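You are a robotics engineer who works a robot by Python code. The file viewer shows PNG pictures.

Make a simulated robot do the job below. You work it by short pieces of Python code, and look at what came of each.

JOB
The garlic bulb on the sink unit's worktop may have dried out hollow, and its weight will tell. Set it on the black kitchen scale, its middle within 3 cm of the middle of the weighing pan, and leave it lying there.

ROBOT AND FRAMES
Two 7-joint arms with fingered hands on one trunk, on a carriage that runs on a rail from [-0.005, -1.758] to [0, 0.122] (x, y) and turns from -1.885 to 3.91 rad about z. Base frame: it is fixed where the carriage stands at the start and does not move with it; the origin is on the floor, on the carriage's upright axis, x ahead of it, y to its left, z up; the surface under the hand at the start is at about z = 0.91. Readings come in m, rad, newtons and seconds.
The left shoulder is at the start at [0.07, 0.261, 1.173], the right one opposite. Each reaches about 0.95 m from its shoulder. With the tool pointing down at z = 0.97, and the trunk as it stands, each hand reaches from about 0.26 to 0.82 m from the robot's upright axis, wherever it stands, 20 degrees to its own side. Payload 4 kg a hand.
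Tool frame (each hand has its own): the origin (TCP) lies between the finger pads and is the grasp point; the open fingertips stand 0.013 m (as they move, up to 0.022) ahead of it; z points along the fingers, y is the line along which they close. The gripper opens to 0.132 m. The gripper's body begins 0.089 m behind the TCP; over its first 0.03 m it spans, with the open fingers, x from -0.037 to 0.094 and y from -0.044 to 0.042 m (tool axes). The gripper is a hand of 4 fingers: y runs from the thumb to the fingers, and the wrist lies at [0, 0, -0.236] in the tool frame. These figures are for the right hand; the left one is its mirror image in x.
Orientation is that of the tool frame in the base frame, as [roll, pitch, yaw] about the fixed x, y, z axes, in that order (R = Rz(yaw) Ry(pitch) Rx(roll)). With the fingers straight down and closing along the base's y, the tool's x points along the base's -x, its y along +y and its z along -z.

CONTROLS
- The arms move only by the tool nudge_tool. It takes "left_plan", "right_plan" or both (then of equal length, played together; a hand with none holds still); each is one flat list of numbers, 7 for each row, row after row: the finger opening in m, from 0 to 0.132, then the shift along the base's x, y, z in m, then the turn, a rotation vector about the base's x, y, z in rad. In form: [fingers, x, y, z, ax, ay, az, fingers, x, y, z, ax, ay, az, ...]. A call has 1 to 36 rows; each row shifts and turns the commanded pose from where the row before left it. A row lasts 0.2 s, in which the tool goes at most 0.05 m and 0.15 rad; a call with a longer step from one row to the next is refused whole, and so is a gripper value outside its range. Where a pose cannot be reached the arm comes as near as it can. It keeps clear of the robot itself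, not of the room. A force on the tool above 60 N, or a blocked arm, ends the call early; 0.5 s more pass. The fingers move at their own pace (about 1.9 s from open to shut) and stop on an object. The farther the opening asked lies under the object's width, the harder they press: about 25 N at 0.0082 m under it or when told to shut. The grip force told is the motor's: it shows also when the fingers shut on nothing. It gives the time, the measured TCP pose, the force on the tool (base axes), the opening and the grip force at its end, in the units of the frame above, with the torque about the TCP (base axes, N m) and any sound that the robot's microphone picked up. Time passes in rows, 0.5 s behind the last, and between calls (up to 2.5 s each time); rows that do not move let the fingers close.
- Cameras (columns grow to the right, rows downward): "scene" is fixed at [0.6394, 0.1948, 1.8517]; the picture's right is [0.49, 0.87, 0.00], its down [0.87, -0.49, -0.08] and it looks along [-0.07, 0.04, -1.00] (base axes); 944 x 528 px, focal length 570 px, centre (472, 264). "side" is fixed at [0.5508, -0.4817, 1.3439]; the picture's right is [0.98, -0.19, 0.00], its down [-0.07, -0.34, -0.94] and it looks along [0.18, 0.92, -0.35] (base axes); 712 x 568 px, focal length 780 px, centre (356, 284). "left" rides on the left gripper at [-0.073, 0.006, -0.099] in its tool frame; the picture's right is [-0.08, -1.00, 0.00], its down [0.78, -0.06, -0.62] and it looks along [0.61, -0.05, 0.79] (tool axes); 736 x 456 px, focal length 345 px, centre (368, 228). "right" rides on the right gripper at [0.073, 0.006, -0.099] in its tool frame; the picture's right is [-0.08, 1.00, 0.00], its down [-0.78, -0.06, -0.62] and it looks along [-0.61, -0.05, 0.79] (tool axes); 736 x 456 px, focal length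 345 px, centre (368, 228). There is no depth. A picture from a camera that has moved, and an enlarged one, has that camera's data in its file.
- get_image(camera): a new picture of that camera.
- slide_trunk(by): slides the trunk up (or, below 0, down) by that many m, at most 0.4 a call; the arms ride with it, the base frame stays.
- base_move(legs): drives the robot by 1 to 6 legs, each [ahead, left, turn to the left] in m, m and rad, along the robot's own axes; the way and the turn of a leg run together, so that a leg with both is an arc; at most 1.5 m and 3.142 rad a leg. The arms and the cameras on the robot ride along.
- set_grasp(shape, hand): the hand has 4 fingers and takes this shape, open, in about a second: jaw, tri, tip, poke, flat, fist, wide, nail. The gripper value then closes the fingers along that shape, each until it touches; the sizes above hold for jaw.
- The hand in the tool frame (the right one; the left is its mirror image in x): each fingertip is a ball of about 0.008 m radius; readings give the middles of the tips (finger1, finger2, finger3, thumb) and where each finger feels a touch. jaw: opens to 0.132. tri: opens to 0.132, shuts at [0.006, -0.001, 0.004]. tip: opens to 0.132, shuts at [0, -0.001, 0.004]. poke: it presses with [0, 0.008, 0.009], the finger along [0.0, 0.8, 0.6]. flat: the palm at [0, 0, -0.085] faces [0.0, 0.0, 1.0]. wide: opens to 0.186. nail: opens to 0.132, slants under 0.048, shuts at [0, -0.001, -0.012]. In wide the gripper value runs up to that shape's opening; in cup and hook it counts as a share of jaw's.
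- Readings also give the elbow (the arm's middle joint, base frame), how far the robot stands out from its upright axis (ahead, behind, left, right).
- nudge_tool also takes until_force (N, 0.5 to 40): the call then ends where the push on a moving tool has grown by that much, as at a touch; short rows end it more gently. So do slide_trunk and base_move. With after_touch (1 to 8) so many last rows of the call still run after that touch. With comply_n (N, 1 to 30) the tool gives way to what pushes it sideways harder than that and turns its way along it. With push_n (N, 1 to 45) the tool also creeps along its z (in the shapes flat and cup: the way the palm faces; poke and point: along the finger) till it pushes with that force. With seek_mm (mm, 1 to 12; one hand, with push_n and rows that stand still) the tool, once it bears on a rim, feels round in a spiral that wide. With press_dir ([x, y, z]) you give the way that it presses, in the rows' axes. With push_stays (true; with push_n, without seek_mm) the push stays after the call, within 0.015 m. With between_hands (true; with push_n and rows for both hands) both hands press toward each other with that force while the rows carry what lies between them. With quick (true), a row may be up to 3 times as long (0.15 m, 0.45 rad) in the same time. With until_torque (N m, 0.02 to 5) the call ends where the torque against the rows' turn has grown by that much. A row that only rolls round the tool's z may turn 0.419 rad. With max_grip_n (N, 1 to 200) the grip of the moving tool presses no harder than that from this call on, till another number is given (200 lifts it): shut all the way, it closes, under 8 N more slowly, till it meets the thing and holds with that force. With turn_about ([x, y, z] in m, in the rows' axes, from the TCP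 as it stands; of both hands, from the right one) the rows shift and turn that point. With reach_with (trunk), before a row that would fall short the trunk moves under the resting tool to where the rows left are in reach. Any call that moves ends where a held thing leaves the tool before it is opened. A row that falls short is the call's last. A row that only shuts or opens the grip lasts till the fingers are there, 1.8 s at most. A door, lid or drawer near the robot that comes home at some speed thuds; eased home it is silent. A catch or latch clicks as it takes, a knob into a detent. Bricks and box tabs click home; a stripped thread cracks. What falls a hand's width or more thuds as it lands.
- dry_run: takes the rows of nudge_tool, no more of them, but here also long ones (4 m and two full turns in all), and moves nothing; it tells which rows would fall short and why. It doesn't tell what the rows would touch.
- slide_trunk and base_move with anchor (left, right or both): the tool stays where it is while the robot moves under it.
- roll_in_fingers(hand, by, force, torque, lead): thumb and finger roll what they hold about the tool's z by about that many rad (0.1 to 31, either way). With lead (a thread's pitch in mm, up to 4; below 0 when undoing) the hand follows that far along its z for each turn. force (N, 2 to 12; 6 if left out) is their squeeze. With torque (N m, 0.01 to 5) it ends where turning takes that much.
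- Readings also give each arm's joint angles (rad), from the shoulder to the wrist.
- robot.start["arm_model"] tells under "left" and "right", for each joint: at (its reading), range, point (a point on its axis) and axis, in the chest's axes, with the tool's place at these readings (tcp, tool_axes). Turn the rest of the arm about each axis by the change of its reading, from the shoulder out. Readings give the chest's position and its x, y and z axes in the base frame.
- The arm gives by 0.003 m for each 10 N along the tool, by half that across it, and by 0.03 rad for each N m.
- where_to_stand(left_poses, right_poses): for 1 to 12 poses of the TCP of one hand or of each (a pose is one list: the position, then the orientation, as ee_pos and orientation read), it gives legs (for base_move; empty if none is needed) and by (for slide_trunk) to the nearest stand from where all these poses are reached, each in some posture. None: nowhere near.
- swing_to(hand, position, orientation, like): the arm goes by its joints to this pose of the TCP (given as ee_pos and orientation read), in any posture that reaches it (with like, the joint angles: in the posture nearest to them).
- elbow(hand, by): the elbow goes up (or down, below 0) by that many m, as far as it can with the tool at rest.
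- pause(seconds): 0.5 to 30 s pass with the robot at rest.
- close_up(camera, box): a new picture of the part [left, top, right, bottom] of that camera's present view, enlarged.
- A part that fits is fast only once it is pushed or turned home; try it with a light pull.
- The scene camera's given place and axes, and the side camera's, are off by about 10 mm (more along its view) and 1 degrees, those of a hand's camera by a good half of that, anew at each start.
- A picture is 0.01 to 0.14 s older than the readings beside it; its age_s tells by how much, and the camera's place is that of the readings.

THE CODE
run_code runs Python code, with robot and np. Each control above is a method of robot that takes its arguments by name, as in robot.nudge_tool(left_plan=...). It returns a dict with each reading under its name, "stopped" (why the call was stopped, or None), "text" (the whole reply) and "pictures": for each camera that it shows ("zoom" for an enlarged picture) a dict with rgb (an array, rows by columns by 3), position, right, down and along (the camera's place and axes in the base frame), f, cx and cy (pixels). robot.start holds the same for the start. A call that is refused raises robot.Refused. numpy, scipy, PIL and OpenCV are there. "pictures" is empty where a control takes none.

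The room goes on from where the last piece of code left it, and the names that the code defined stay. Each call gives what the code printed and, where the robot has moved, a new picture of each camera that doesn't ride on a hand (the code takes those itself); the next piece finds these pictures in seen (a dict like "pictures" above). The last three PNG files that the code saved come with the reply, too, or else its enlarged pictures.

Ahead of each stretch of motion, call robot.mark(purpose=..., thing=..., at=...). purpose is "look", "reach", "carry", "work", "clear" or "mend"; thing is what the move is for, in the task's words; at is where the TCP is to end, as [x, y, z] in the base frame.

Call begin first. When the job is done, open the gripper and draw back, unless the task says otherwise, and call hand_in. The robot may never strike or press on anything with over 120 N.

Request:
begin()

```text
The code runs in /workdir/runs/start0.
time: 0.0
left_ee_pos: [0.7034, 0.2605, 1.1599]
left_orientation: [3.141, 0.0, 3.141]
left_ft_force: [0.4, -0.3, 0.3]
left_torque: [0.01, -0.02, 0.03]
left_grip_width: 0.1319
left_gripper_force: 0.0
left_shape: jaw
left_fingertips: [[-0.0232, 0.0738, 0.0053], [0.0004, 0.0741, 0.0055], [0.0238, 0.0742, 0.0044], [-0.0007, -0.0763, 0.0038]]
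left_joint angles: [1.78, 0.412, -1.258, 1.093, 1.564, -2.011, 2.281]
left_elbow: [0.4116, 0.3841, 1.2569]
right_ee_pos: [0.6687, -0.0326, 1.1986]
right_orientation: [3.14, 0.0, -3.141]
right_ft_force: [-0.6, -0.3, 0.1]
right_torque: [0.0, -0.01, -0.01]
right_grip_width: 0.1317
right_gripper_force: 0.1
right_shape: jaw
right_fingertips: [[0.0233, 0.0739, 0.005], [0.0001, 0.074, 0.0048], [-0.0226, 0.074, 0.0049], [0.0001, -0.0748, 0.0039]]
right_joint angles: [1.873, -0.017, -1.239, 0.895, 1.616, -2.011, -0.597]
right_elbow: [0.4221, -0.2242, 1.2929]
trunk travel left (down, up): [-0.65, 0.29]
robot x, y, heading: [0.001, 0.0018, -0.001]
stands out: [0.803, 0.218, 0.464, 1.968]
chest position: [0.0001, -0.0, 1.1729]
chest axes: [[1.0, 0.0, 0.0], [0.0, 1.0, 0.0], [0.0, 0.0, 1.0]]
at 0 s; pictures: scene, side
```

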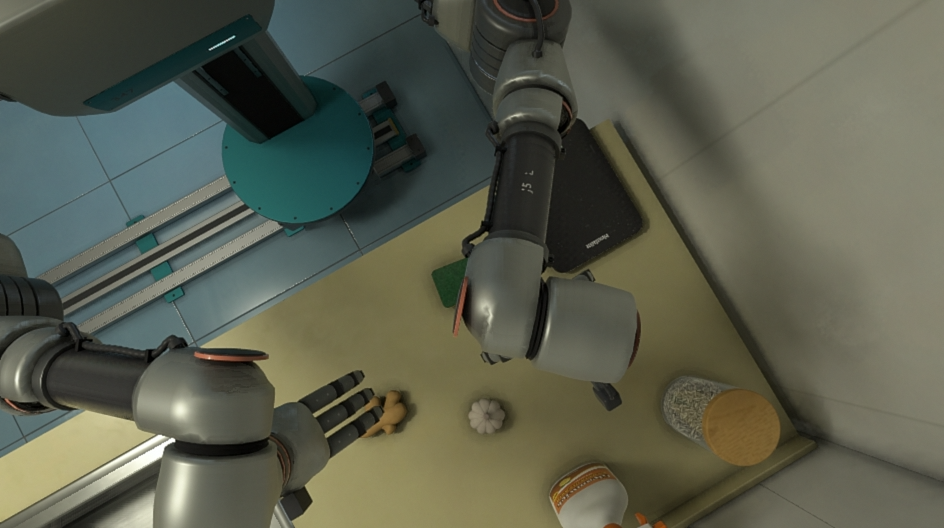

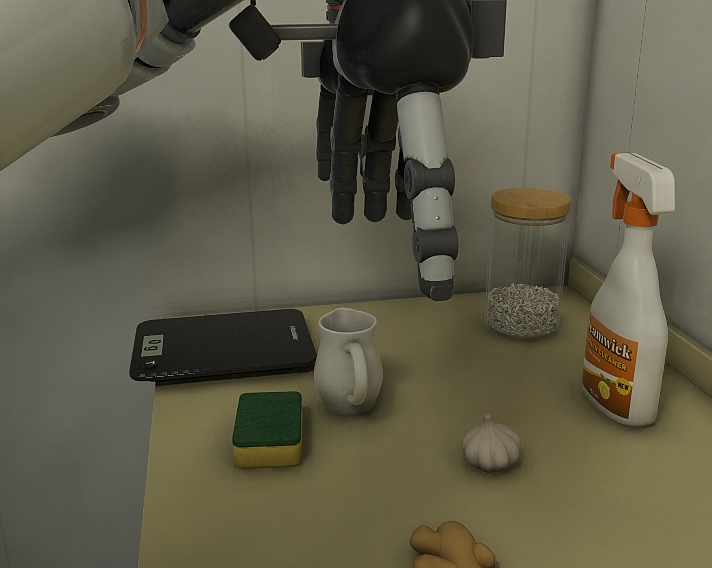

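```python
from PIL import Image
import numpy as np
print(robot.start.keys())
for k,p in robot.start['pictures'].items():
    print(k,{a:b for a,b in p.items() if a!='rgb'})
def save(p,name):
    Image.fromarray(np.asarray(p['rgb']).astype('uint8')).save(name)
L=robot.get_image(camera='left'); print(L['text'])
pl=L['pictures']['left']; save(pl,'left0.png')
R=robot.get_image(camera='right')
pr=R['pictures']['right']; save(pr,'right0.png')
for p in (pl,pr): print({a:b for a,b in p.items() if a!='rgb'})
print(robot.start['arm_model'])
```

```text
dict_keys(['stopped', 'text', 'time', 'left_ee_pos', 'left_orientation', 'left_ft_force', 'left_torque', 'left_grip_width', 'left_gripper_force', 'left_shape', 'left_fingertips', 'left_joint angles', 'left_elbow', 'right_ee_pos', 'right_orientation', 'right_ft_force', 'right_torque', 'right_grip_width', 'right_gripper_force', 'right_shape', 'right_fingertips', 'right_joint angles', 'right_elbow', 'trunk travel left (down, up)', 'robot x, y, heading', 'stands out', 'chest position', 'chest axes', 'pictures', 'arm_model'])
scene {'position': array([0.6394, 0.1948, 1.8517]), 'right': array([0.4904, 0.8715, 0.    ]), 'down': array([ 0.8688, -0.4889, -0.078 ]), 'along': array([-0.0679,  0.0382, -0.997 ]), 'f': 569.9, 'cx': 472.0, 'cy': 264.0, 'age_s': 0.032}
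right {'position': array([ 0.5965, -0.0272,  1.2973]), 'right': array([ 7.600e-02,  9.971e-01, -8.000e-04]), 'down': array([ 0.7852, -0.0595,  0.6163]), 'along': array([ 0.6145, -0.0474, -0.7875]), 'f': 344.7, 'cx': 368.0, 'cy': 228.0, 'age_s': 0.039}
left {'position': array([0.7773, 0.267 , 1.2574]), 'right': array([ 7.73e-02, -9.97e-01, -4.00e-04]), 'down': array([-0.7847, -0.0611,  0.6169]), 'along': array([-0.615 , -0.0474, -0.7871]), 'f': 344.7, 'cx': 368.0, 'cy': 228.0, 'age_s': 0.037}
side {'position': array([ 0.5508, -0.4817,  1.3439]), 'right': array([ 0.9809, -0.1943,  0.    ]), 'down': array([-0.068 , -0.3431, -0.9368]), 'along': array([ 0.182 ,  0.919 , -0.3498]), 'f': 780.3, 'cx': 356.0, 'cy': 284.0, 'age_s': 0.022}
taken
{'position': array([0.7773, 0.267 , 1.2574]), 'right': array([ 7.73e-02, -9.97e-01, -4.00e-04]), 'down': array([-0.7847, -0.0611,  0.6169]), 'along': array([-0.615 , -0.0474, -0.7871]), 'f': 344.7, 'cx': 368.0, 'cy': 228.0, 'age_s': 0.037}
{'position': array([ 0.5965, -0.0272,  1.2973]), 'right': array([ 7.600e-02,  9.971e-01, -8.000e-04]), 'down': array([ 0.7852, -0.0595,  0.6163]), 'along': array([ 0.6145, -0.0474, -0.7875]), 'f': 344.7, 'cx': 368.0, 'cy': 228.0, 'age_s': 0.039}
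{'left': {'at': [1.78041, 0.4126, -1.25821, 1.09275, 1.56451, -2.0101, 2.28045], 'range': [[-1.15192, 2.96706], [-0.40143, 2.56563], [-2.56563, 2.56563], [0.03491, 2.51327], [-2.86234, 2.86234], [-2.00713, 2.00713], [-3.00197, 3.00197]], 'point': [[0.07, 0.1879, 0.0], [0.07, 0.261, 0.0], [0.1702, 0.3058, 0.0213], [0.4135, 0.3831, 0.0829], [0.5066, 0.3445, 0.1277], [0.7031, 0.2612, 0.2233], [0.7031, 0.2612, 0.1683]], 'axis': [[0.0, -1.0, 0.0], [-0.2081, 0.0, 0.9781], [-0.896, -0.401, -0.1906], [0.3186, -0.2817, -0.9051], [-0.6867, 0.5895, -0.4253], [-0.6513, -0.7588, -0.0001], [-0.0001, 0.0, 1.0]], 'slides': [False, False, False, False, False, False, False], 'tcp': [0.7031, 0.2612, -0.0131], 'tool_axes': [[-1.0, -0.0004, -0.0001], [-0.0004, 1.0, 0.0], [0.0001, 0.0, -1.0]]}, 'right': {'at': [1.87309, -0.01693, -1.23883, 0.89535, 1.61565, -2.0101, -0.5976], 'range': [[-1.15192, 2.96706], [-0.40143, 2.56563], [-2.56563, 2.56563], [0.03491, 2.51327], [-2.86234, 2.86234], [-2.00713, 2.00713], [-3.00197, 3.00197]], 'point': [[0.07, -0.188, 0.0], [0.07, -0.2611, 0.0], [0.1767, -0.2592, 0.0333], [0.4221, -0.2251, 0.1205], [0.5015, -0.1641, 0.1667], [0.6695, -0.0325, 0.2623], [0.6695, -0.0325, 0.2073]], 'axis': [[0.0, -1.0, 0.0], [0.2977, 0.0, -0.9547], [0.9545, 0.0169, 0.2977], [-0.2762, -0.3259, 0.9042], [0.5092, 0.7482, 0.4253], [0.8267, -0.5627, 0.0001], [0.0001, 0.0, -1.0]], 'slides': [False, False, False, False, False, False, False], 'tcp': [0.6695, -0.0325, 0.0259], 'tool_axes': [[-1.0, 0.0, -0.0001], [0.0, 1.0, 0.0], [0.0001, 0.0, -1.0]]}}
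at 0 s; pictures: left0.png, right0.png
```

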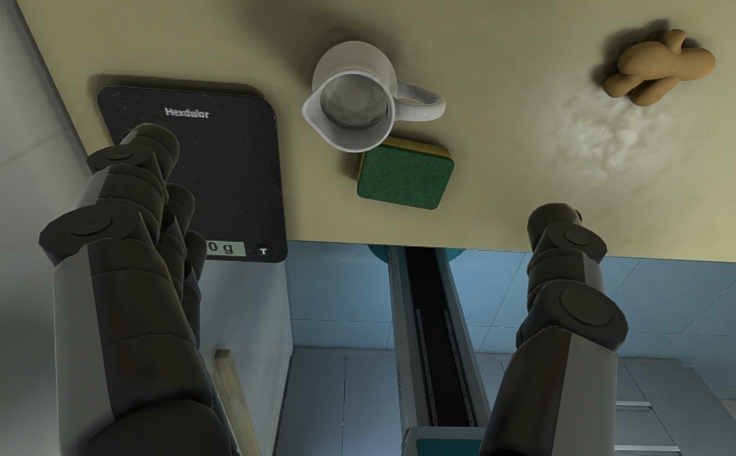

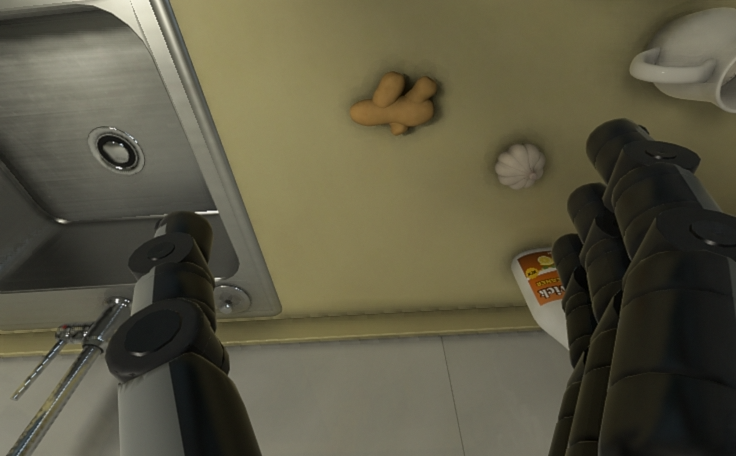

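```python
def ray(p,u,v):
    d=np.array(p['along'])+np.array(p['right'])*(u-p['cx'])/p['f']+np.array(p['down'])*(v-p['cy'])/p['f']
    return np.array(p['position']),d/np.linalg.norm(d)
def onz(p,u,v,z):
    o,d=ray(p,u,v); return o+d*(z-o[2])/d[2]
def tri(rs):
    A=np.zeros((3,3));b=np.zeros(3)
    for o,d in rs:
        M=np.eye(3)-np.outer(d,d);A+=M;b+=M@o
    x=np.linalg.solve(A,b)
    return x,[round(float(np.linalg.norm(np.cross(x-o,d))),4) for o,d in rs]
def proj(p,X):
    d=np.array(X)-p['position']; z=d@p['along']
    return p['cx']+p['f']*(d@p['right'])/z, p['cy']+p['f']*(d@p['down'])/z
ps=robot.start['pictures']['scene'];pd=robot.start['pictures']['side']
print('garlic',tri([ray(ps,487,416),ray(pd,491,446),ray(pr,520,166)]))
z1=robot.close_up(camera='side',box=[440,395,550,485])['pictures']['zoom'];save(z1,'z1.png')
z2=robot.close_up(camera='side',box=[115,285,400,425])['pictures']['zoom'];save(z2,'z2.png')
z3=robot.close_up(camera='left',box=[80,60,310,280])['pictures']['zoom'];save(z3,'z3.png')
for p in (z1,z2,z3): print({a:b for a,b in p.items() if a!='rgb'},p['rgb'].shape)
```

```text
garlic (array([0.80158139, 0.13304827, 0.93417956]), [0.0029, 0.0038, 0.0025])
{'position': array([ 0.5508, -0.4817,  1.3439]), 'right': array([ 0.9809, -0.1943,  0.    ]), 'down': array([-0.068 , -0.3431, -0.9368]), 'along': array([ 0.182 ,  0.919 , -0.3498]), 'f': 4924.5, 'cx': -521.2, 'cy': -700.5, 'age_s': 0.022} (568, 712, 3)
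{'position': array([ 0.5508, -0.4817,  1.3439]), 'right': array([ 0.9809, -0.1943,  0.    ]), 'down': array([-0.068 , -0.3431, -0.9368]), 'along': array([ 0.182 ,  0.919 , -0.3498]), 'f': 1949.3, 'cx': 602.1, 'cy': 106.6, 'age_s': 0.022} (568, 712, 3)
{'position': array([0.7773, 0.267 , 1.2574]), 'right': array([ 7.73e-02, -9.97e-01, -4.00e-04]), 'down': array([-0.7847, -0.0611,  0.6169]), 'along': array([-0.615 , -0.0474, -0.7871]), 'f': 714.5, 'cx': 726.6, 'cy': 348.2, 'age_s': 0.037} (456, 736, 3)
at 0 s; pictures: z1.png, z2.png, z3.png
```

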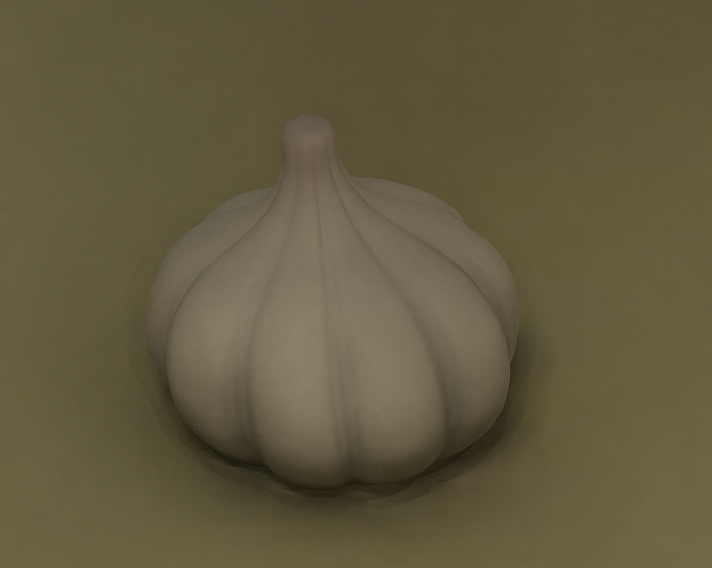

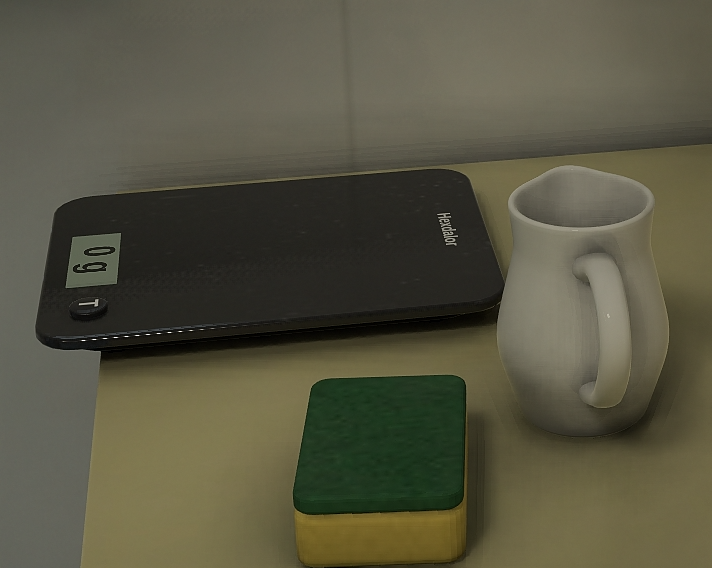

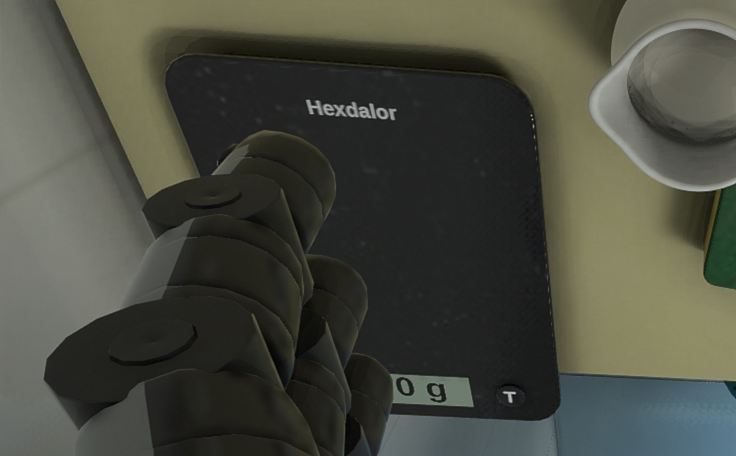

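```python
z4=robot.close_up(camera='scene',box=[500,100,680,290])['pictures']['zoom'];save(z4,'z4.png')
z5=robot.close_up(camera='scene',box=[440,370,540,460])['pictures']['zoom'];save(z5,'z5.png')
z6=robot.close_up(camera='right',box=[470,125,570,205])['pictures']['zoom'];save(z6,'z6.png')
print('logo',tri([ray(z2,447,229),ray(z3,351,110),ray(ps,597,241)]))
print('T',tri([ray(z2,88,303),ray(z3,510,396)]))
print('c +x+y',tri([ray(z2,464,167),ray(z3,160,52),ray(ps,650,228)]))
print('c +x-y',tri([ray(z2,508,300),ray(z3,530,78),ray(ps,560,277)]))
print('c -x-y',tri([ray(z2,33,343),ray(z3,560,420)]))
print('c -x+y',tri([ray(z2,55,200),ray(ps,583,116)]))
print('ginger',tri([ray(ps,395,410),ray(pl,650,58),ray(pr,405,108)]))
print('jugtop',tri([ray(pl,354,112),ray(pd,347,320)]))
print('jar top',tri([ray(ps,741,427),ray(pd,531,198)]))
print('sponge', tri([ray(pl,405,175),ray(pd,268,416)]))
print('bottle base',onz(pd,620,410,0.91), 'bottle top', tri([ray(pd,640,160),ray(ps,655,530)]))
```

```text
logo (array([0.64789269, 0.4257532 , 0.93720639]), [0.0021, 0.0028, 0.0046])
T (array([0.47550446, 0.37660332, 0.93467629]), [0.0021, 0.0021])
c +x+y (array([0.66841793, 0.50748344, 0.93623373]), [0.0015, 0.003, 0.0023])
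c +x-y (array([0.66781708, 0.34487995, 0.93405965]), [0.0013, 0.0023, 0.0034])
c -x-y (array([0.4521899 , 0.34898635, 0.9297044 ]), [0.0025, 0.0025])
c -x+y (array([0.45217542, 0.50917177, 0.93503233]), [0.0014, 0.0014])
ginger (array([0.72518297, 0.00510282, 0.91570307]), [0.0045, 0.0011, 0.0045])
jugtop (array([0.69083594, 0.27057002, 1.01695983]), [0.0009, 0.0009])
jar top (array([0.94975158, 0.42204019, 1.09887845]), [0.0059, 0.0059])
sponge (array([0.60025356, 0.21555123, 0.94101508]), [0.0025, 0.0025])
bottle base [0.98627415 0.20920264 0.91      ] bottle top (array([0.97791294, 0.24731817, 1.17752796]), [0.0155, 0.0155])
at 0 s; pictures: z4.png, z5.png, z6.png
```

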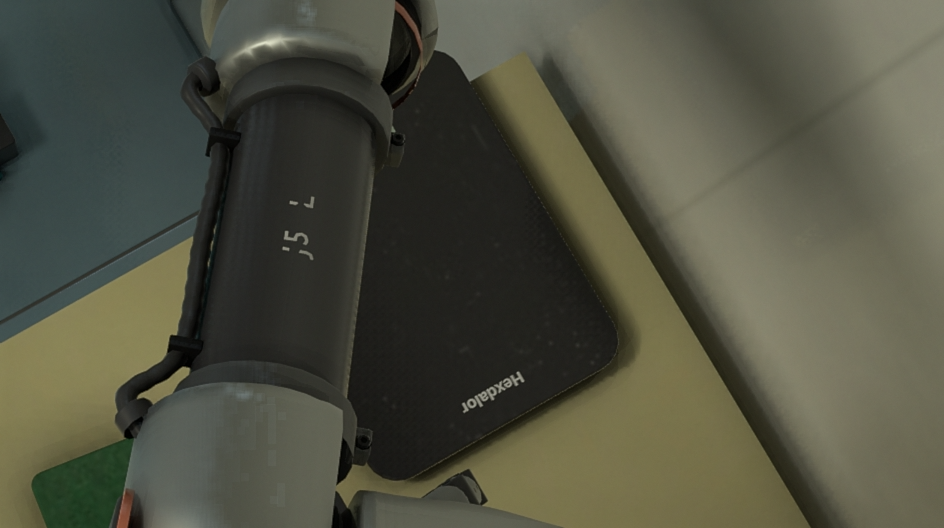

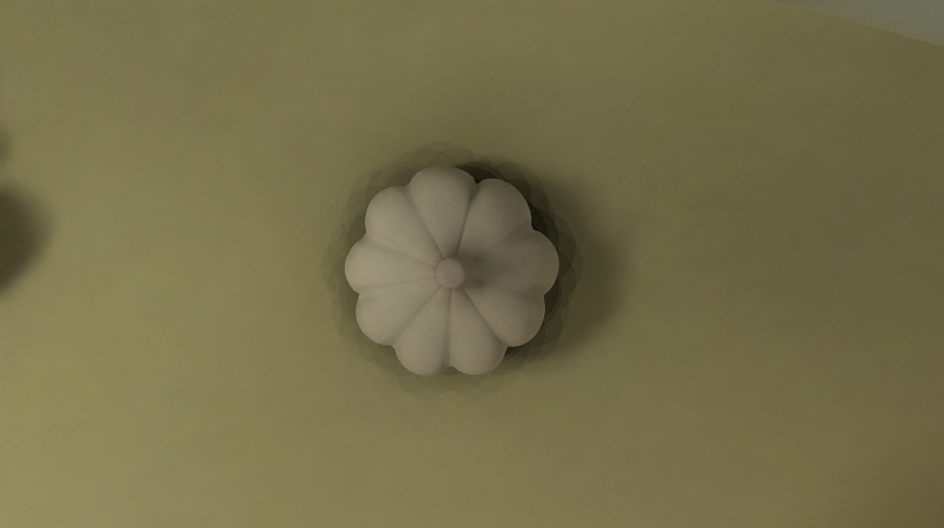

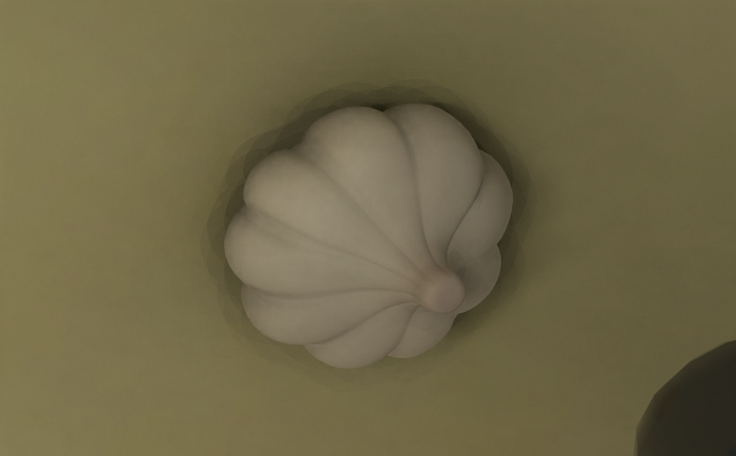

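```python
from scipy.spatial.transform import Rotation as Rot
print('tip',tri([ray(z1,309,126),ray(z5,451,273),ray(z6,441,291)]))
print('body',tri([ray(z1,333,332),ray(z5,451,270),ray(z6,368,236)]), 'dia',213/z5['f']*0.93, 373/z1['f']*np.linalg.norm(np.array([.8,.133,.93])-z1['position'])*0.98)
print('worktop corner',onz(ps,614,120,0.91),onz(ps,790,435,0.91), onz(pl,20,0,0.91),onz(pl,80,140,0.91))
print('front edge',onz(pl,300,241,.91),onz(pl,700,260,.91),onz(ps,490,186,.91),onz(pd,153,390,.91),onz(pd,139,560,.91))
print('wall floor',onz(pl,293,348,0),onz(pl,276,450,0),onz(ps,440,35,0),onz(ps,470,80,0))
print('wall corner', tri([ray(ps,815,437),ray(pd,572,258)]))
def Rm(o): return Rot.from_euler('xyz',o)
cur=np.array(robot.start['left_ee_pos']);R0=Rm(robot.start['left_orientation'])
for tilt in (0,10,15,20,25):
    Rg=Rot.from_rotvec([0,-np.radians(tilt),0])*Rm([np.pi,0,np.pi])
    rv=(Rg*R0.inv()).as_rotvec()
    g=np.array([0.801,0.133,0.93])
    r=robot.dry_run(left_plan=[0.1,*(g+[0,0,0.1]-cur),*rv, 0.1,0,0,-0.1,0,0,0, 0.1,0,0,0.14,0,0,0, 0.1,-0.231,0.295,0,0,0,0,0.1,0,0,-0.115,0,0,0])
    print(tilt,Rg.as_matrix()[:,2].round(2),r['text'])
print(r.keys())
```

```text
tip (array([0.79603634, 0.13409698, 0.96818711]), [0.0041, 0.003, 0.0024])
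body (array([0.80173515, 0.13252722, 0.93344014]), [0.004, 0.0034, 0.0032]) dia 0.05924629878869449 0.05803490600391881
worktop corner [0.48018396 0.55988364 0.91      ] [1.06984978 0.5434554  0.91      ] [0.72670402 0.55764601 0.91      ] [0.60097798 0.56176856 0.91      ]
front edge [0.47716518 0.33385355 0.91      ] [ 0.48547739 -0.21509587  0.91      ] [0.47583082 0.32143868 0.91      ] [0.47583217 0.35774119 0.91      ] [0.47764705 0.06082278 0.91      ]
wall floor [-1.21123114  0.59276272  0.        ] [-2.90439129  0.84570005  0.        ] [-0.21303204  0.55092278  0.        ] [-0.02772829  0.56252252  0.        ]
wall corner (array([1.07618694, 0.55130255, 0.96685335]), [0.0109, 0.0109])
0 [ 0.  0. -1.] left hand would fall short: row 1, 2, 3 (row 1: the arm is stretched; short by 0.063 m and 0.0 rad; another posture of the arm reaches the last pose; with reach_with the robot looks for a place from which the rows are in reach)
left fingertips at the last pose, as now bent (base frame): [[0.593, 0.503, 0.95], [0.57, 0.503, 0.95], [0.547, 0.503, 0.95], [0.57, 0.353, 0.951]]
10 [ 0.17  0.   -0.98] every row is in reach
left fingertips at the last pose, as now bent (base frame): [[0.593, 0.503, 0.954], [0.571, 0.503, 0.95], [0.548, 0.503, 0.946], [0.57, 0.353, 0.951]]
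15 [ 0.26  0.   -0.97] every row is in reach
left fingertips at the last pose, as now bent (base frame): [[0.593, 0.503, 0.956], [0.571, 0.503, 0.95], [0.549, 0.503, 0.944], [0.571, 0.353, 0.951]]
20 [ 0.34  0.   -0.94] every row is in reach
left fingertips at the last pose, as now bent (base frame): [[0.593, 0.503, 0.958], [0.571, 0.503, 0.95], [0.55, 0.503, 0.942], [0.571, 0.353, 0.951]]
25 [ 0.42  0.   -0.91] every row is in reach
left fingertips at the last pose, as now bent (base frame): [[0.593, 0.503, 0.96], [0.572, 0.503, 0.95], [0.551, 0.503, 0.94], [0.571, 0.353, 0.951]]
dict_keys(['stopped', 'text', 'every row is in reach', 'left fingertips at the last pose, as now bent (base frame)', 'pictures'])
at 0 s; pictures: scene, side
```

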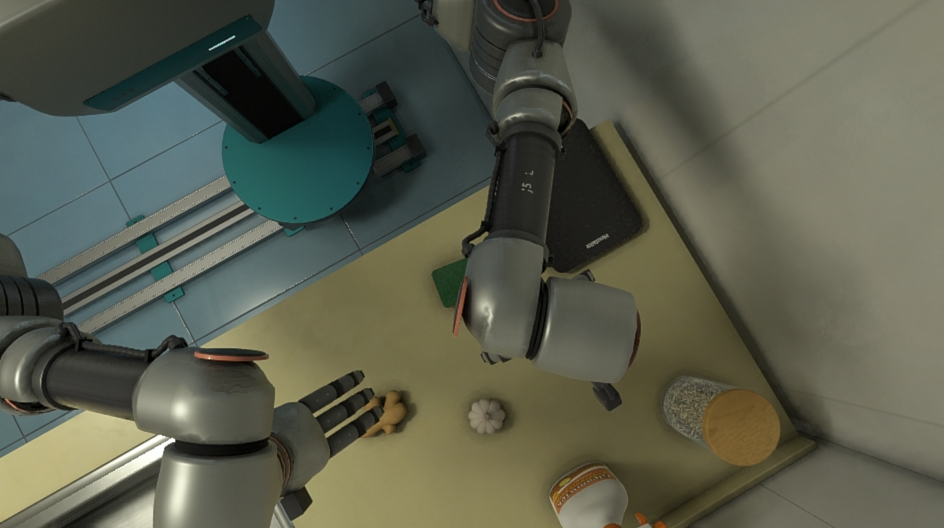

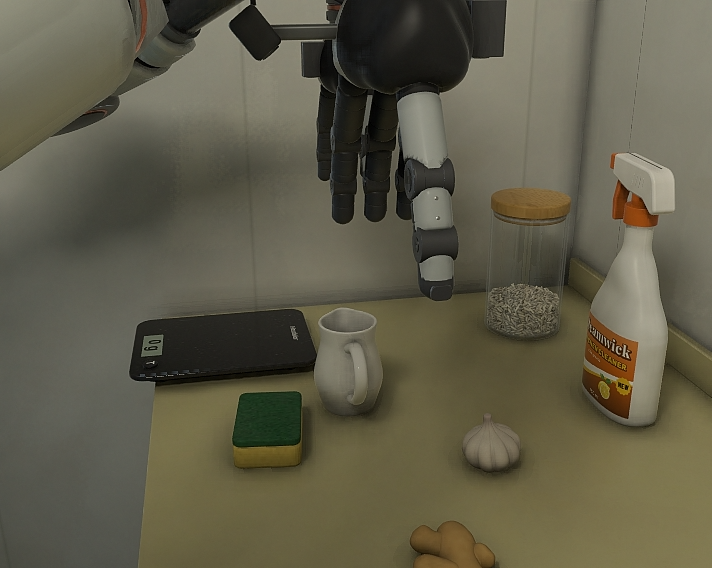

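```python
for dy in (0.17,0.2):
  for tilt in (12,15):
    Rg=Rot.from_rotvec([0,-np.radians(tilt),0])*Rm([np.pi,0,np.pi])
    rv=(Rg*R0.inv()).as_rotvec()
    g=np.array([0.797,0.133+dy,0.94])
    r=robot.dry_run(left_plan=[0.095,*(g+[-0.02,0,0.09]-cur),*rv, 0.095,0.02,0,-0.09,0,0,0, 0.06,-0.03,0,0.15,0,0,0, 0.06,-0.2,0.295,0,0,0,0,0.06,0,0,-0.125,0,0,0, 0.09,-0.02,0,0.14,0,0,0])
    print(dy,tilt,r['text'])
# worst-case elbow y
for dy in (0,0.13,0.17,0.2):
    S=np.array([0.07,0.261-dy,1.173]);W=np.array([0.506,0.428,1.193]);d=np.linalg.norm(W-S);u=(W-S)/d
    a=(d*d+.374**2-.344**2)/2/d;rr=np.sqrt(.374**2-a*a)
    print(dy,'elbow y worst',(S+a*u)[1]+rr*np.sqrt(1-u[1]**2))
```

```text
0.17 12 every row is in reach
left fingertips at the last pose, as now bent (base frame): [[0.57, 0.673, 1.104], [0.548, 0.673, 1.1], [0.525, 0.673, 1.095], [0.548, 0.523, 1.101]]
0.17 15 every row is in reach
left fingertips at the last pose, as now bent (base frame): [[0.57, 0.673, 1.106], [0.548, 0.673, 1.1], [0.526, 0.673, 1.094], [0.548, 0.523, 1.101]]
0.2 12 every row is in reach
left fingertips at the last pose, as now bent (base frame): [[0.57, 0.703, 1.104], [0.548, 0.703, 1.1], [0.525, 0.703, 1.095], [0.548, 0.553, 1.101]]
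0.2 15 every row is in reach
left fingertips at the last pose, as now bent (base frame): [[0.57, 0.703, 1.106], [0.548, 0.703, 1.1], [0.526, 0.703, 1.094], [0.548, 0.553, 1.101]]
0 elbow y worst 0.6067656365926826
0.13 elbow y worst 0.49181524543630684
0.17 elbow y worst 0.45315504974699544
0.2 elbow y worst 0.42338336162093115
at 0 s; pictures: scene, side
```

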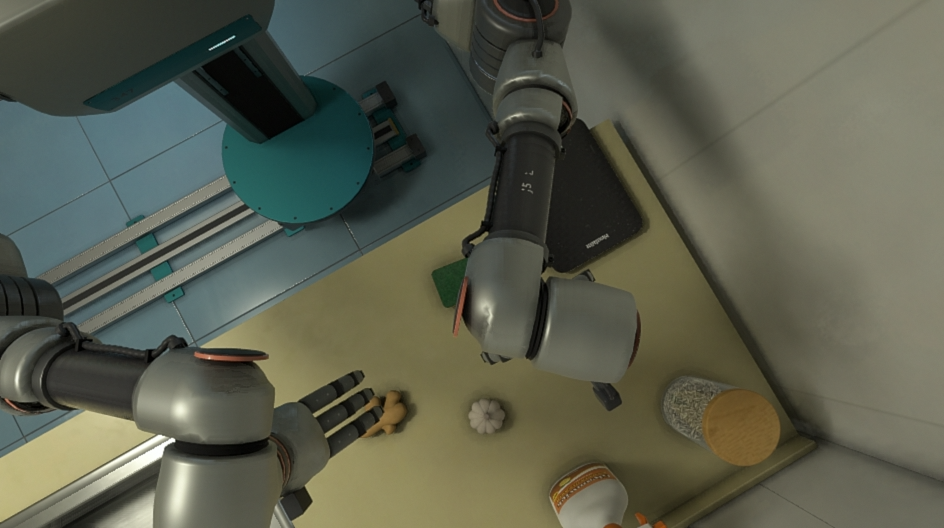

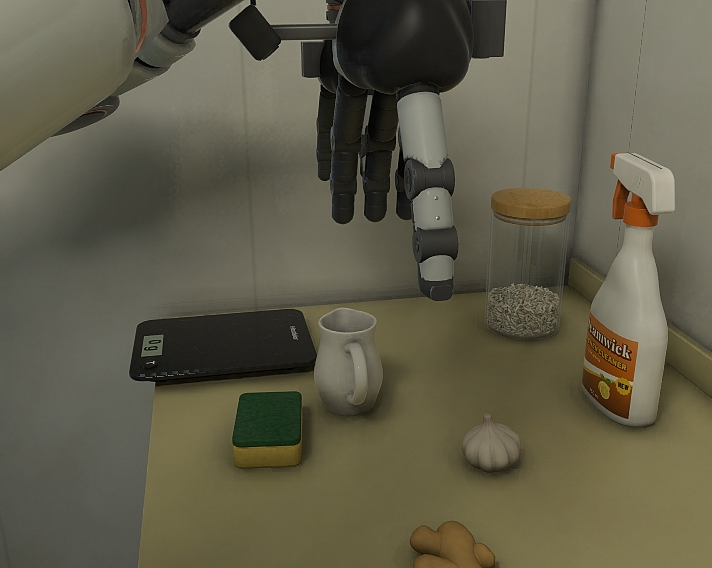

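```python
G=np.array([0.797,0.133,0.940])
robot.mark(purpose='reach',thing='garlic bulb',at=G.tolist())
r=robot.base_move(legs=[[0,-0.19,0]])
print(r['text'])
def path_rows(pts,rv,f0,f1,n,ease=True):
    # smooth Bezier through control points, eased in time
    pts=np.array(pts,float)
    from math import comb
    def B(t):
        m=len(pts)-1
        return sum(comb(m,i)*t**i*(1-t)**(m-i)*pts[i] for i in range(m+1))
    T=np.linspace(0,1,400);P=np.array([B(t) for t in T]);s=np.r_[0,np.cumsum(np.linalg.norm(np.diff(P,axis=0),axis=1))]
    u=np.linspace(0,1,n+1)
    if ease: u=0.35*u+0.65*(0.5-0.5*np.cos(np.pi*u))
    Q=np.array([[np.interp(a*s[-1],s,P[:,k]) for k in range(3)] for a in u])
    rows=[]
    for i in range(n):
        rows+=[f0+(f1-f0)*min(1,(i+1)/n*1.3),*(Q[i+1]-Q[i]),*(np.array(rv)*(u[i+1]-u[i]))]
    return [float(x) for x in rows],Q
Rg=Rot.from_rotvec([0,-np.radians(14),0])*Rm([np.pi,0,np.pi])
zt=Rg.as_matrix()[:,2]
if r['stopped'] is None:
    cur=np.array(r['left_ee_pos']);rv=(Rg*Rm(r['left_orientation']).inv()).as_rotvec()
    pre=G-zt*0.085
    rows,Q=path_rows([cur,pre-zt*0.06,pre],rv,0.13,0.096,7)
    print(robot.dry_run(left_plan=rows)['text'])
    r=robot.nudge_tool(left_plan=rows)
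    print(r['text'])
    p1=robot.get_image(camera='left')['pictures']['left'];save(p1,'left1.png')
    print({a:b for a,b in p1.items() if a!='rgb'}, proj(p1,[0.8017,0.1325,0.9334]))
```

```text
time: 2.1
left_ee_pos: [0.7019, 0.0717, 1.1591]
left_orientation: [3.141, 0.0, 3.141]
left_ft_force: [0.5, 0.0, 0.0]
left_torque: [-0.01, -0.01, 0.0]
left_grip_width: 0.1319
left_gripper_force: 0.0
left_shape: jaw
left_fingertips: [[-0.0232, 0.0738, 0.0053], [0.0004, 0.0741, 0.0055], [0.0238, 0.0742, 0.0044], [-0.0007, -0.0763, 0.0038]]
left_joint angles: [1.78, 0.412, -1.258, 1.093, 1.564, -2.011, 2.281]
left_elbow: [0.4142, 0.193, 1.2584]
right_ee_pos: [0.6696, -0.2224, 1.1977]
right_orientation: [3.14, 0.0, -3.141]
right_ft_force: [0.2, 0.4, 0.8]
right_torque: [0.02, -0.02, -0.01]
right_grip_width: 0.1317
right_gripper_force: 0.0
right_shape: jaw
right_fingertips: [[0.0233, 0.0739, 0.005], [0.0001, 0.074, 0.0048], [-0.0226, 0.074, 0.0049], [0.0001, -0.0748, 0.0039]]
right_joint angles: [1.873, -0.017, -1.239, 0.895, 1.616, -2.011, -0.597]
right_elbow: [0.4215, -0.4138, 1.2925]
trunk travel left (down, up): [-0.65, 0.29]
robot x, y, heading: [0.0036, -0.1901, -0.001]
stands out: [0.803, 0.219, 0.523, 1.778]
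chest position: [-0.0014, -0.1901, 1.1731]
chest axes: [[1.0, -0.0001, 0.0002], [0.0001, 1.0, -0.0007], [-0.0002, 0.0007, 1.0]]
every row is in reach
left fingertips at the last pose, as now bent (base frame): [[0.801, 0.206, 1.024], [0.779, 0.206, 1.018], [0.756, 0.206, 1.012], [0.779, 0.056, 1.019]]
time: 4.0
left_ee_pos: [0.7758, 0.1327, 1.0225]
left_orientation: [-3.138, 0.241, 3.14]
left_ft_force: [-0.1, 0.3, 0.2]
left_torque: [-0.01, 0.0, 0.01]
left_grip_width: 0.0968
left_gripper_force: 0.0
left_shape: jaw
left_fingertips: [[-0.0232, 0.0538, 0.0057], [-0.001, 0.0538, 0.0056], [0.0232, 0.054, 0.0052], [-0.0003, -0.0571, 0.004]]
left_joint angles: [1.625, 0.567, -1.452, 1.185, 1.421, -1.525, 2.182]
left_elbow: [0.3986, 0.2448, 1.1939]
right_ee_pos: [0.6695, -0.2227, 1.198]
right_orientation: [3.14, 0.0, -3.141]
right_ft_force: [0.5, 0.3, -0.4]
right_torque: [-0.01, 0.01, -0.02]
right_grip_width: 0.1317
right_gripper_force: 0.0
right_shape: jaw
right_fingertips: [[0.0233, 0.0739, 0.005], [0.0001, 0.074, 0.0048], [-0.0226, 0.074, 0.0049], [0.0001, -0.0748, 0.0039]]
right_joint angles: [1.874, -0.019, -1.239, 0.892, 1.616, -2.011, -0.6]
right_elbow: [0.4215, -0.4138, 1.2925]
left joints allow a turn about the tool's z of: [5.061, -0.873]
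trunk travel left (down, up): [-0.65, 0.29]
robot x, y, heading: [0.0036, -0.1902, -0.001]
stands out: [0.845, 0.219, 0.523, 1.778]
chest position: [-0.0003, -0.1893, 1.1725]
chest axes: [[1.0, 0.0, -0.0001], [0.0, 1.0, 0.0], [0.0001, 0.0, 1.0]]
{'position': array([0.8254, 0.1379, 1.1358]), 'right': array([ 0.0751, -0.997 ,  0.02  ]), 'down': array([-0.9093, -0.0601,  0.4117]), 'along': array([-0.4094, -0.049 , -0.9111]), 'f': 344.7, 'cx': 368.0, 'cy': 228.0, 'age_s': 0.039} (np.float64(367.21249285784177), np.float64(119.01993203104007))
at 4 s; pictures: scene, side, left1.png
```

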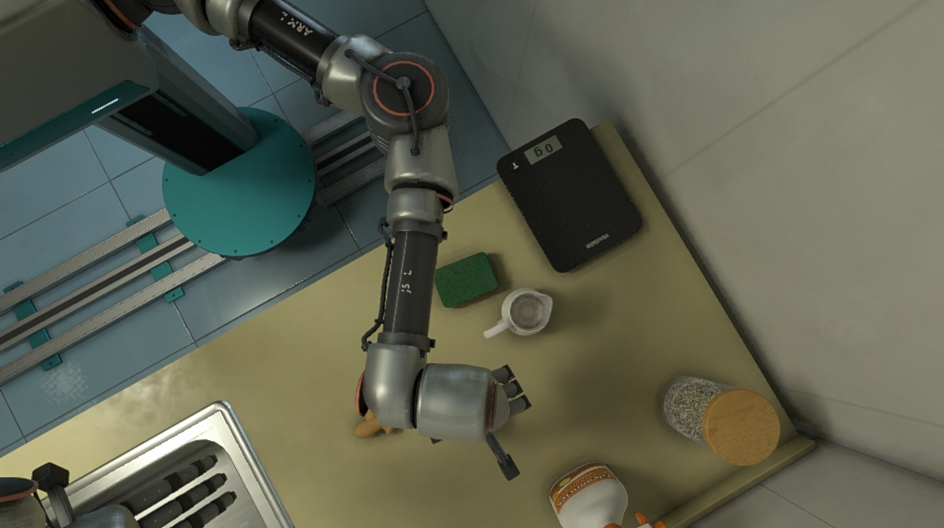

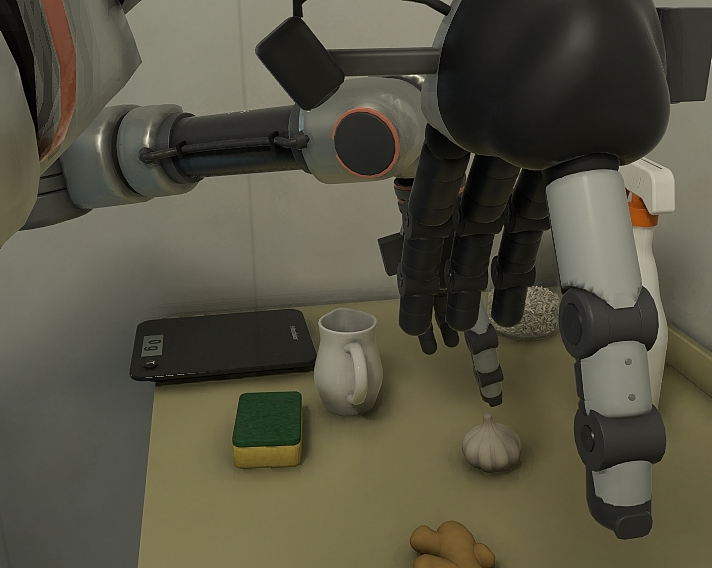

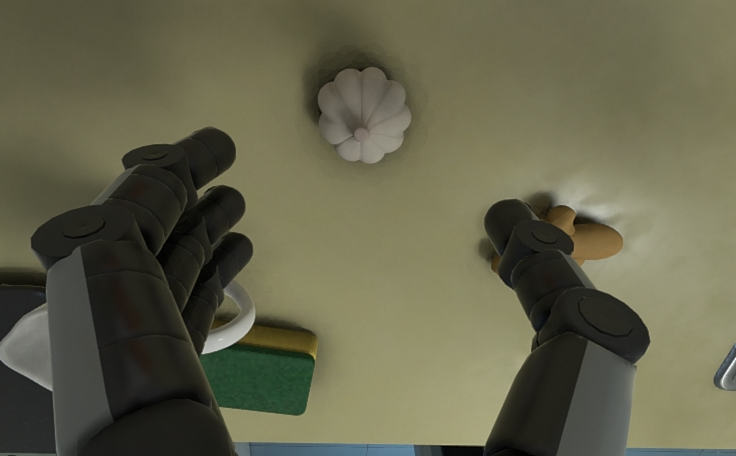

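```python
za=robot.close_up(camera='left',box=[290,55,440,175])['pictures']['zoom'];save(za,'za.png')
zb=robot.close_up(camera='scene',box=[480,105,660,285])['pictures']['zoom'];save(zb,'zb.png')
zc=robot.close_up(camera='side',box=[400,320,600,480])['pictures']['zoom'];save(zc,'zc.png')
print('body',tri([ray(z1,333,332),ray(z5,451,270),ray(z6,368,236),ray(p1,364.5,115)]), onz(p1,364.5,115,0.931))
print('tip',tri([ray(z1,309,126),ray(z5,451,273),ray(z6,441,291),ray(p1,362,133)]))
T=np.array(r['left_ee_pos']);Rc=Rm(r['left_orientation'])
for t in r['left_fingertips']:
    X=T+Rc.apply(t);print(X.round(4),np.round(proj(p1,X),1),np.round(proj(zc,X),1))
print('ginger',tri([ray(p1,620,241),ray(pl,714,63),ray(pr,352,113)]))
print('sponge corner',tri([ray(p1,304,414),ray(pl,437,209),ray(pd,233,445)]))
```

```text
body (array([0.80255649, 0.13336062, 0.93230722]), [0.0035, 0.0044, 0.0029, 0.0013]) [0.80346212 0.13414669 0.931     ]
tip (array([0.79721489, 0.13495277, 0.9667735 ]), [0.0034, 0.0041, 0.0024, 0.0018])
[0.7998 0.1864 1.0223] [205.4 146.4] [255.5  69.9]
[0.7782 0.1865 1.0171] [218.2 203.5] [180.4  93.2]
[0.7546 0.1867 1.0117] [228.6 253.5] [ 97.7 117.6]
[0.7769 0.0756 1.0189] [517.5 227.2] [316.2 278.8]
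ginger (array([ 0.72843204, -0.05484038,  0.91732224]), [0.0009, 0.0025, 0.0016])
sponge corner (array([0.56129918, 0.17058869, 0.93813066]), [0.0035, 0.0017, 0.0023])
at 4 s; pictures: za.png, zb.png, zc.png
```

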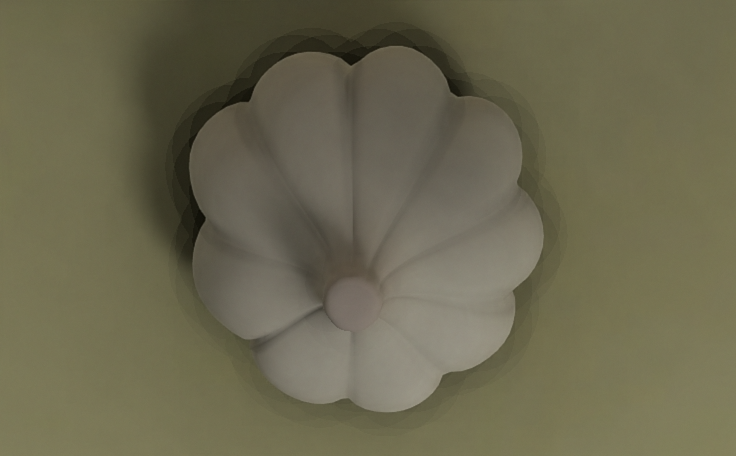

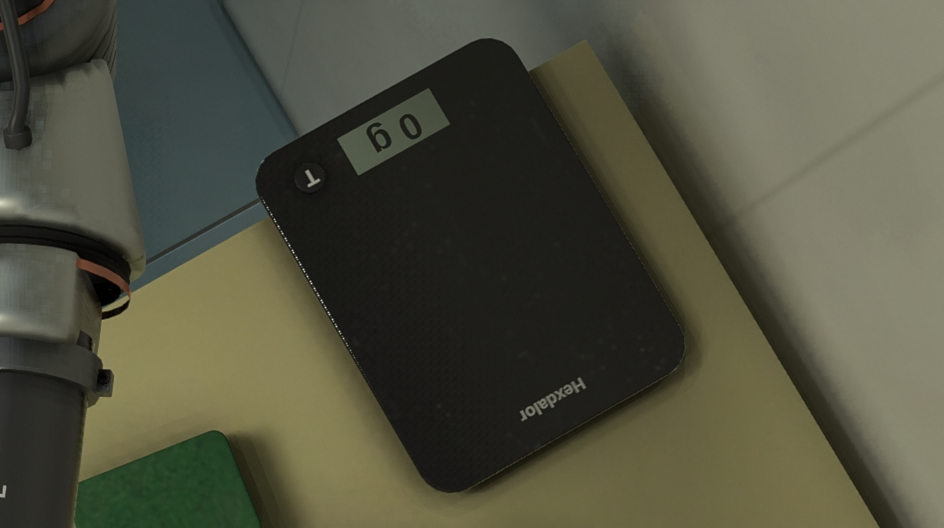

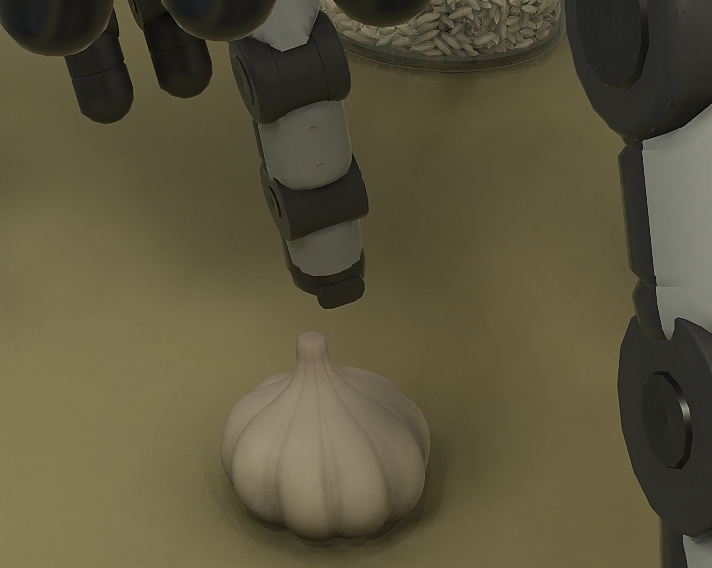

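```python
G=np.array([0.801,0.135,0.935])
robot.mark(purpose='reach',thing='garlic bulb',at=G.tolist())
cur=np.array(r['left_ee_pos'])
rows,Q=path_rows([cur,G],[0,0,0],0.096,0.086,5)
r=robot.nudge_tool(left_plan=rows)
print(r['stopped'],r['left_ee_pos'],r['left_ft_force'],r['left_fingertips'])
if r['stopped'] is None and np.linalg.norm(r['left_ft_force'])<3:
    r=robot.nudge_tool(left_plan=[0,0,0,0,0,0,0],max_grip_n=8)
    print(r['text'])
p2=robot.get_image(camera='left')['pictures']['left'];save(p2,'left2.png')
zc=robot.close_up(camera='side',box=[400,340,600,500])['pictures']['zoom'];save(zc,'zc.png')
```

```text
None [0.803, 0.1349, 0.9351] [0.4, 0.7, 0.5] [[-0.0228, 0.0508, 0.005], [0.0, 0.0512, 0.0051], [0.0233, 0.0513, 0.0049], [0.0002, -0.0528, 0.0042]]
time: 7.7
left_ee_pos: [0.8028, 0.1353, 0.9353]
left_orientation: [-3.138, 0.241, 3.14]
left_ft_force: [0.1, 0.5, 0.5]
left_mean force: [-0.01, 0.09, -0.07]
left_torque: [-0.01, -0.06, 0.02]
left_grip_width: 0.0455
left_gripper_force: 0.0
left_shape: jaw
left_fingertips: [[-0.023, 0.0224, 0.0051], [-0.0001, 0.031, 0.0049], [0.0238, 0.0207, 0.005], [0.0001, -0.0398, 0.0027]]
left_touch: [[-0.0179, 0.0168, 0.0071], -, -, [-0.0004, -0.0306, 0.0065]]
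left_joint angles: [1.515, 0.494, -1.496, 1.028, 1.382, -1.375, 2.11]
left_elbow: [0.4099, 0.2191, 1.1539]
right_ee_pos: [0.6694, -0.2226, 1.1981]
right_orientation: [3.14, 0.0, -3.141]
right_ft_force: [0.3, -0.1, 0.3]
right_mean force: [-0.35, -0.07, 0.04]
right_torque: [0.0, -0.01, 0.01]
right_grip_width: 0.1317
right_gripper_force: 0.0
right_shape: jaw
right_fingertips: [[0.0233, 0.0739, 0.005], [0.0001, 0.074, 0.0048], [-0.0226, 0.074, 0.0049], [0.0001, -0.0748, 0.0039]]
right_joint angles: [1.876, -0.019, -1.239, 0.888, 1.616, -2.012, -0.6]
right_elbow: [0.422, -0.4148, 1.2926]
left joints allow a turn about the tool's z of: [5.061, -0.873]
trunk travel left (down, up): [-0.65, 0.29]
robot x, y, heading: [0.0036, -0.1902, -0.001]
stands out: [0.87, 0.219, 0.523, 1.778]
chest position: [0.0005, -0.191, 1.1717]
chest axes: [[1.0, -0.0001, 0.0], [0.0001, 1.0, 0.0], [0.0, 0.0, 1.0]]
at 8 s; pictures: scene, side, left2.png, zc.png
```

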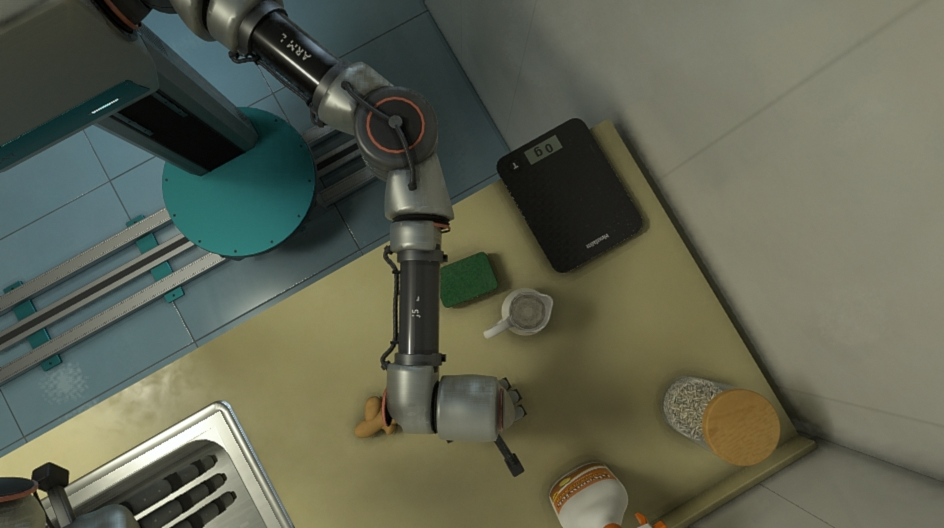

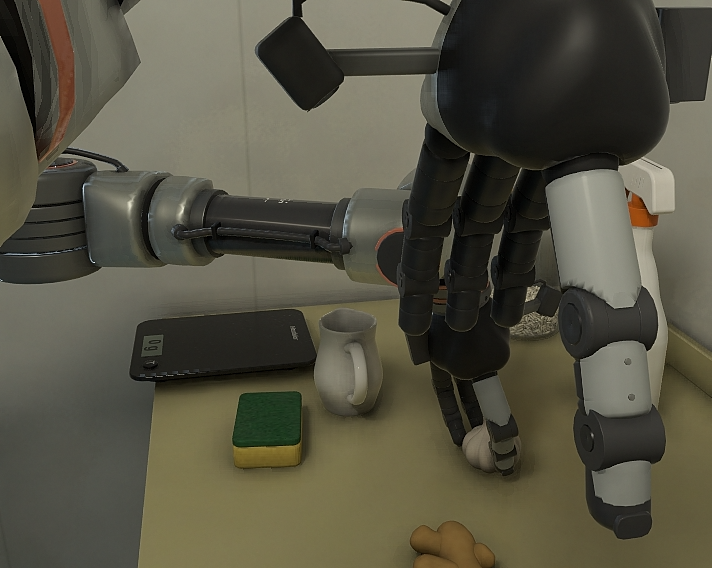

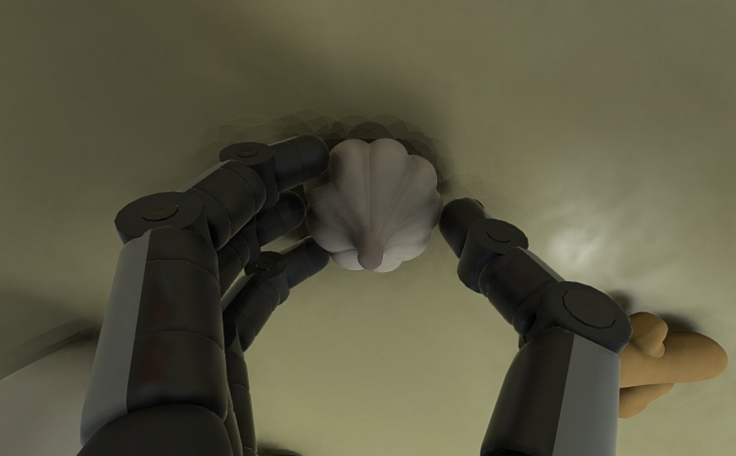

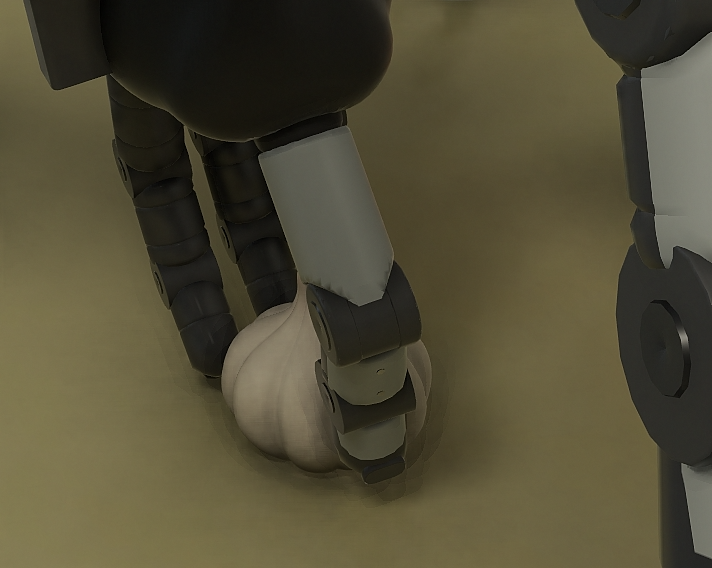

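```python
r=robot.pause(seconds=0.5)
def show(r):
    for k,v in r.items():
        if k.startswith('left') or k in('stopped','time') or 'sound' in k: print(k,v)
show(r)
p2=robot.get_image(camera='left')['pictures']['left'];save(p2,'left2.png')
```

```text
stopped None
time 8.2
left_ee_pos [0.8027, 0.1351, 0.9355]
left_orientation [-3.138, 0.241, 3.14]
left_ft_force [0.4, 0.2, 0.7]
left_mean force [-0.24, 0.05, 0.35]
left_torque [-0.01, 0.01, -0.01]
left_grip_width 0.0439
left_gripper_force 7.5
left_shape jaw
left_fingertips [[-0.0236, 0.02, 0.0052], [-0.0006, 0.0308, 0.0049], [0.0235, 0.0196, 0.0054], [-0.0001, -0.0383, 0.0033]]
left_touch [[-0.0184, 0.0156, 0.007], None, [0.0177, 0.0134, 0.0069], [-0.0009, -0.0308, 0.0062]]
left_joint angles [1.515, 0.494, -1.496, 1.028, 1.382, -1.377, 2.11]
left_elbow [0.4099, 0.2191, 1.1539]
at 8 s; pictures: scene, side, left2.png
```

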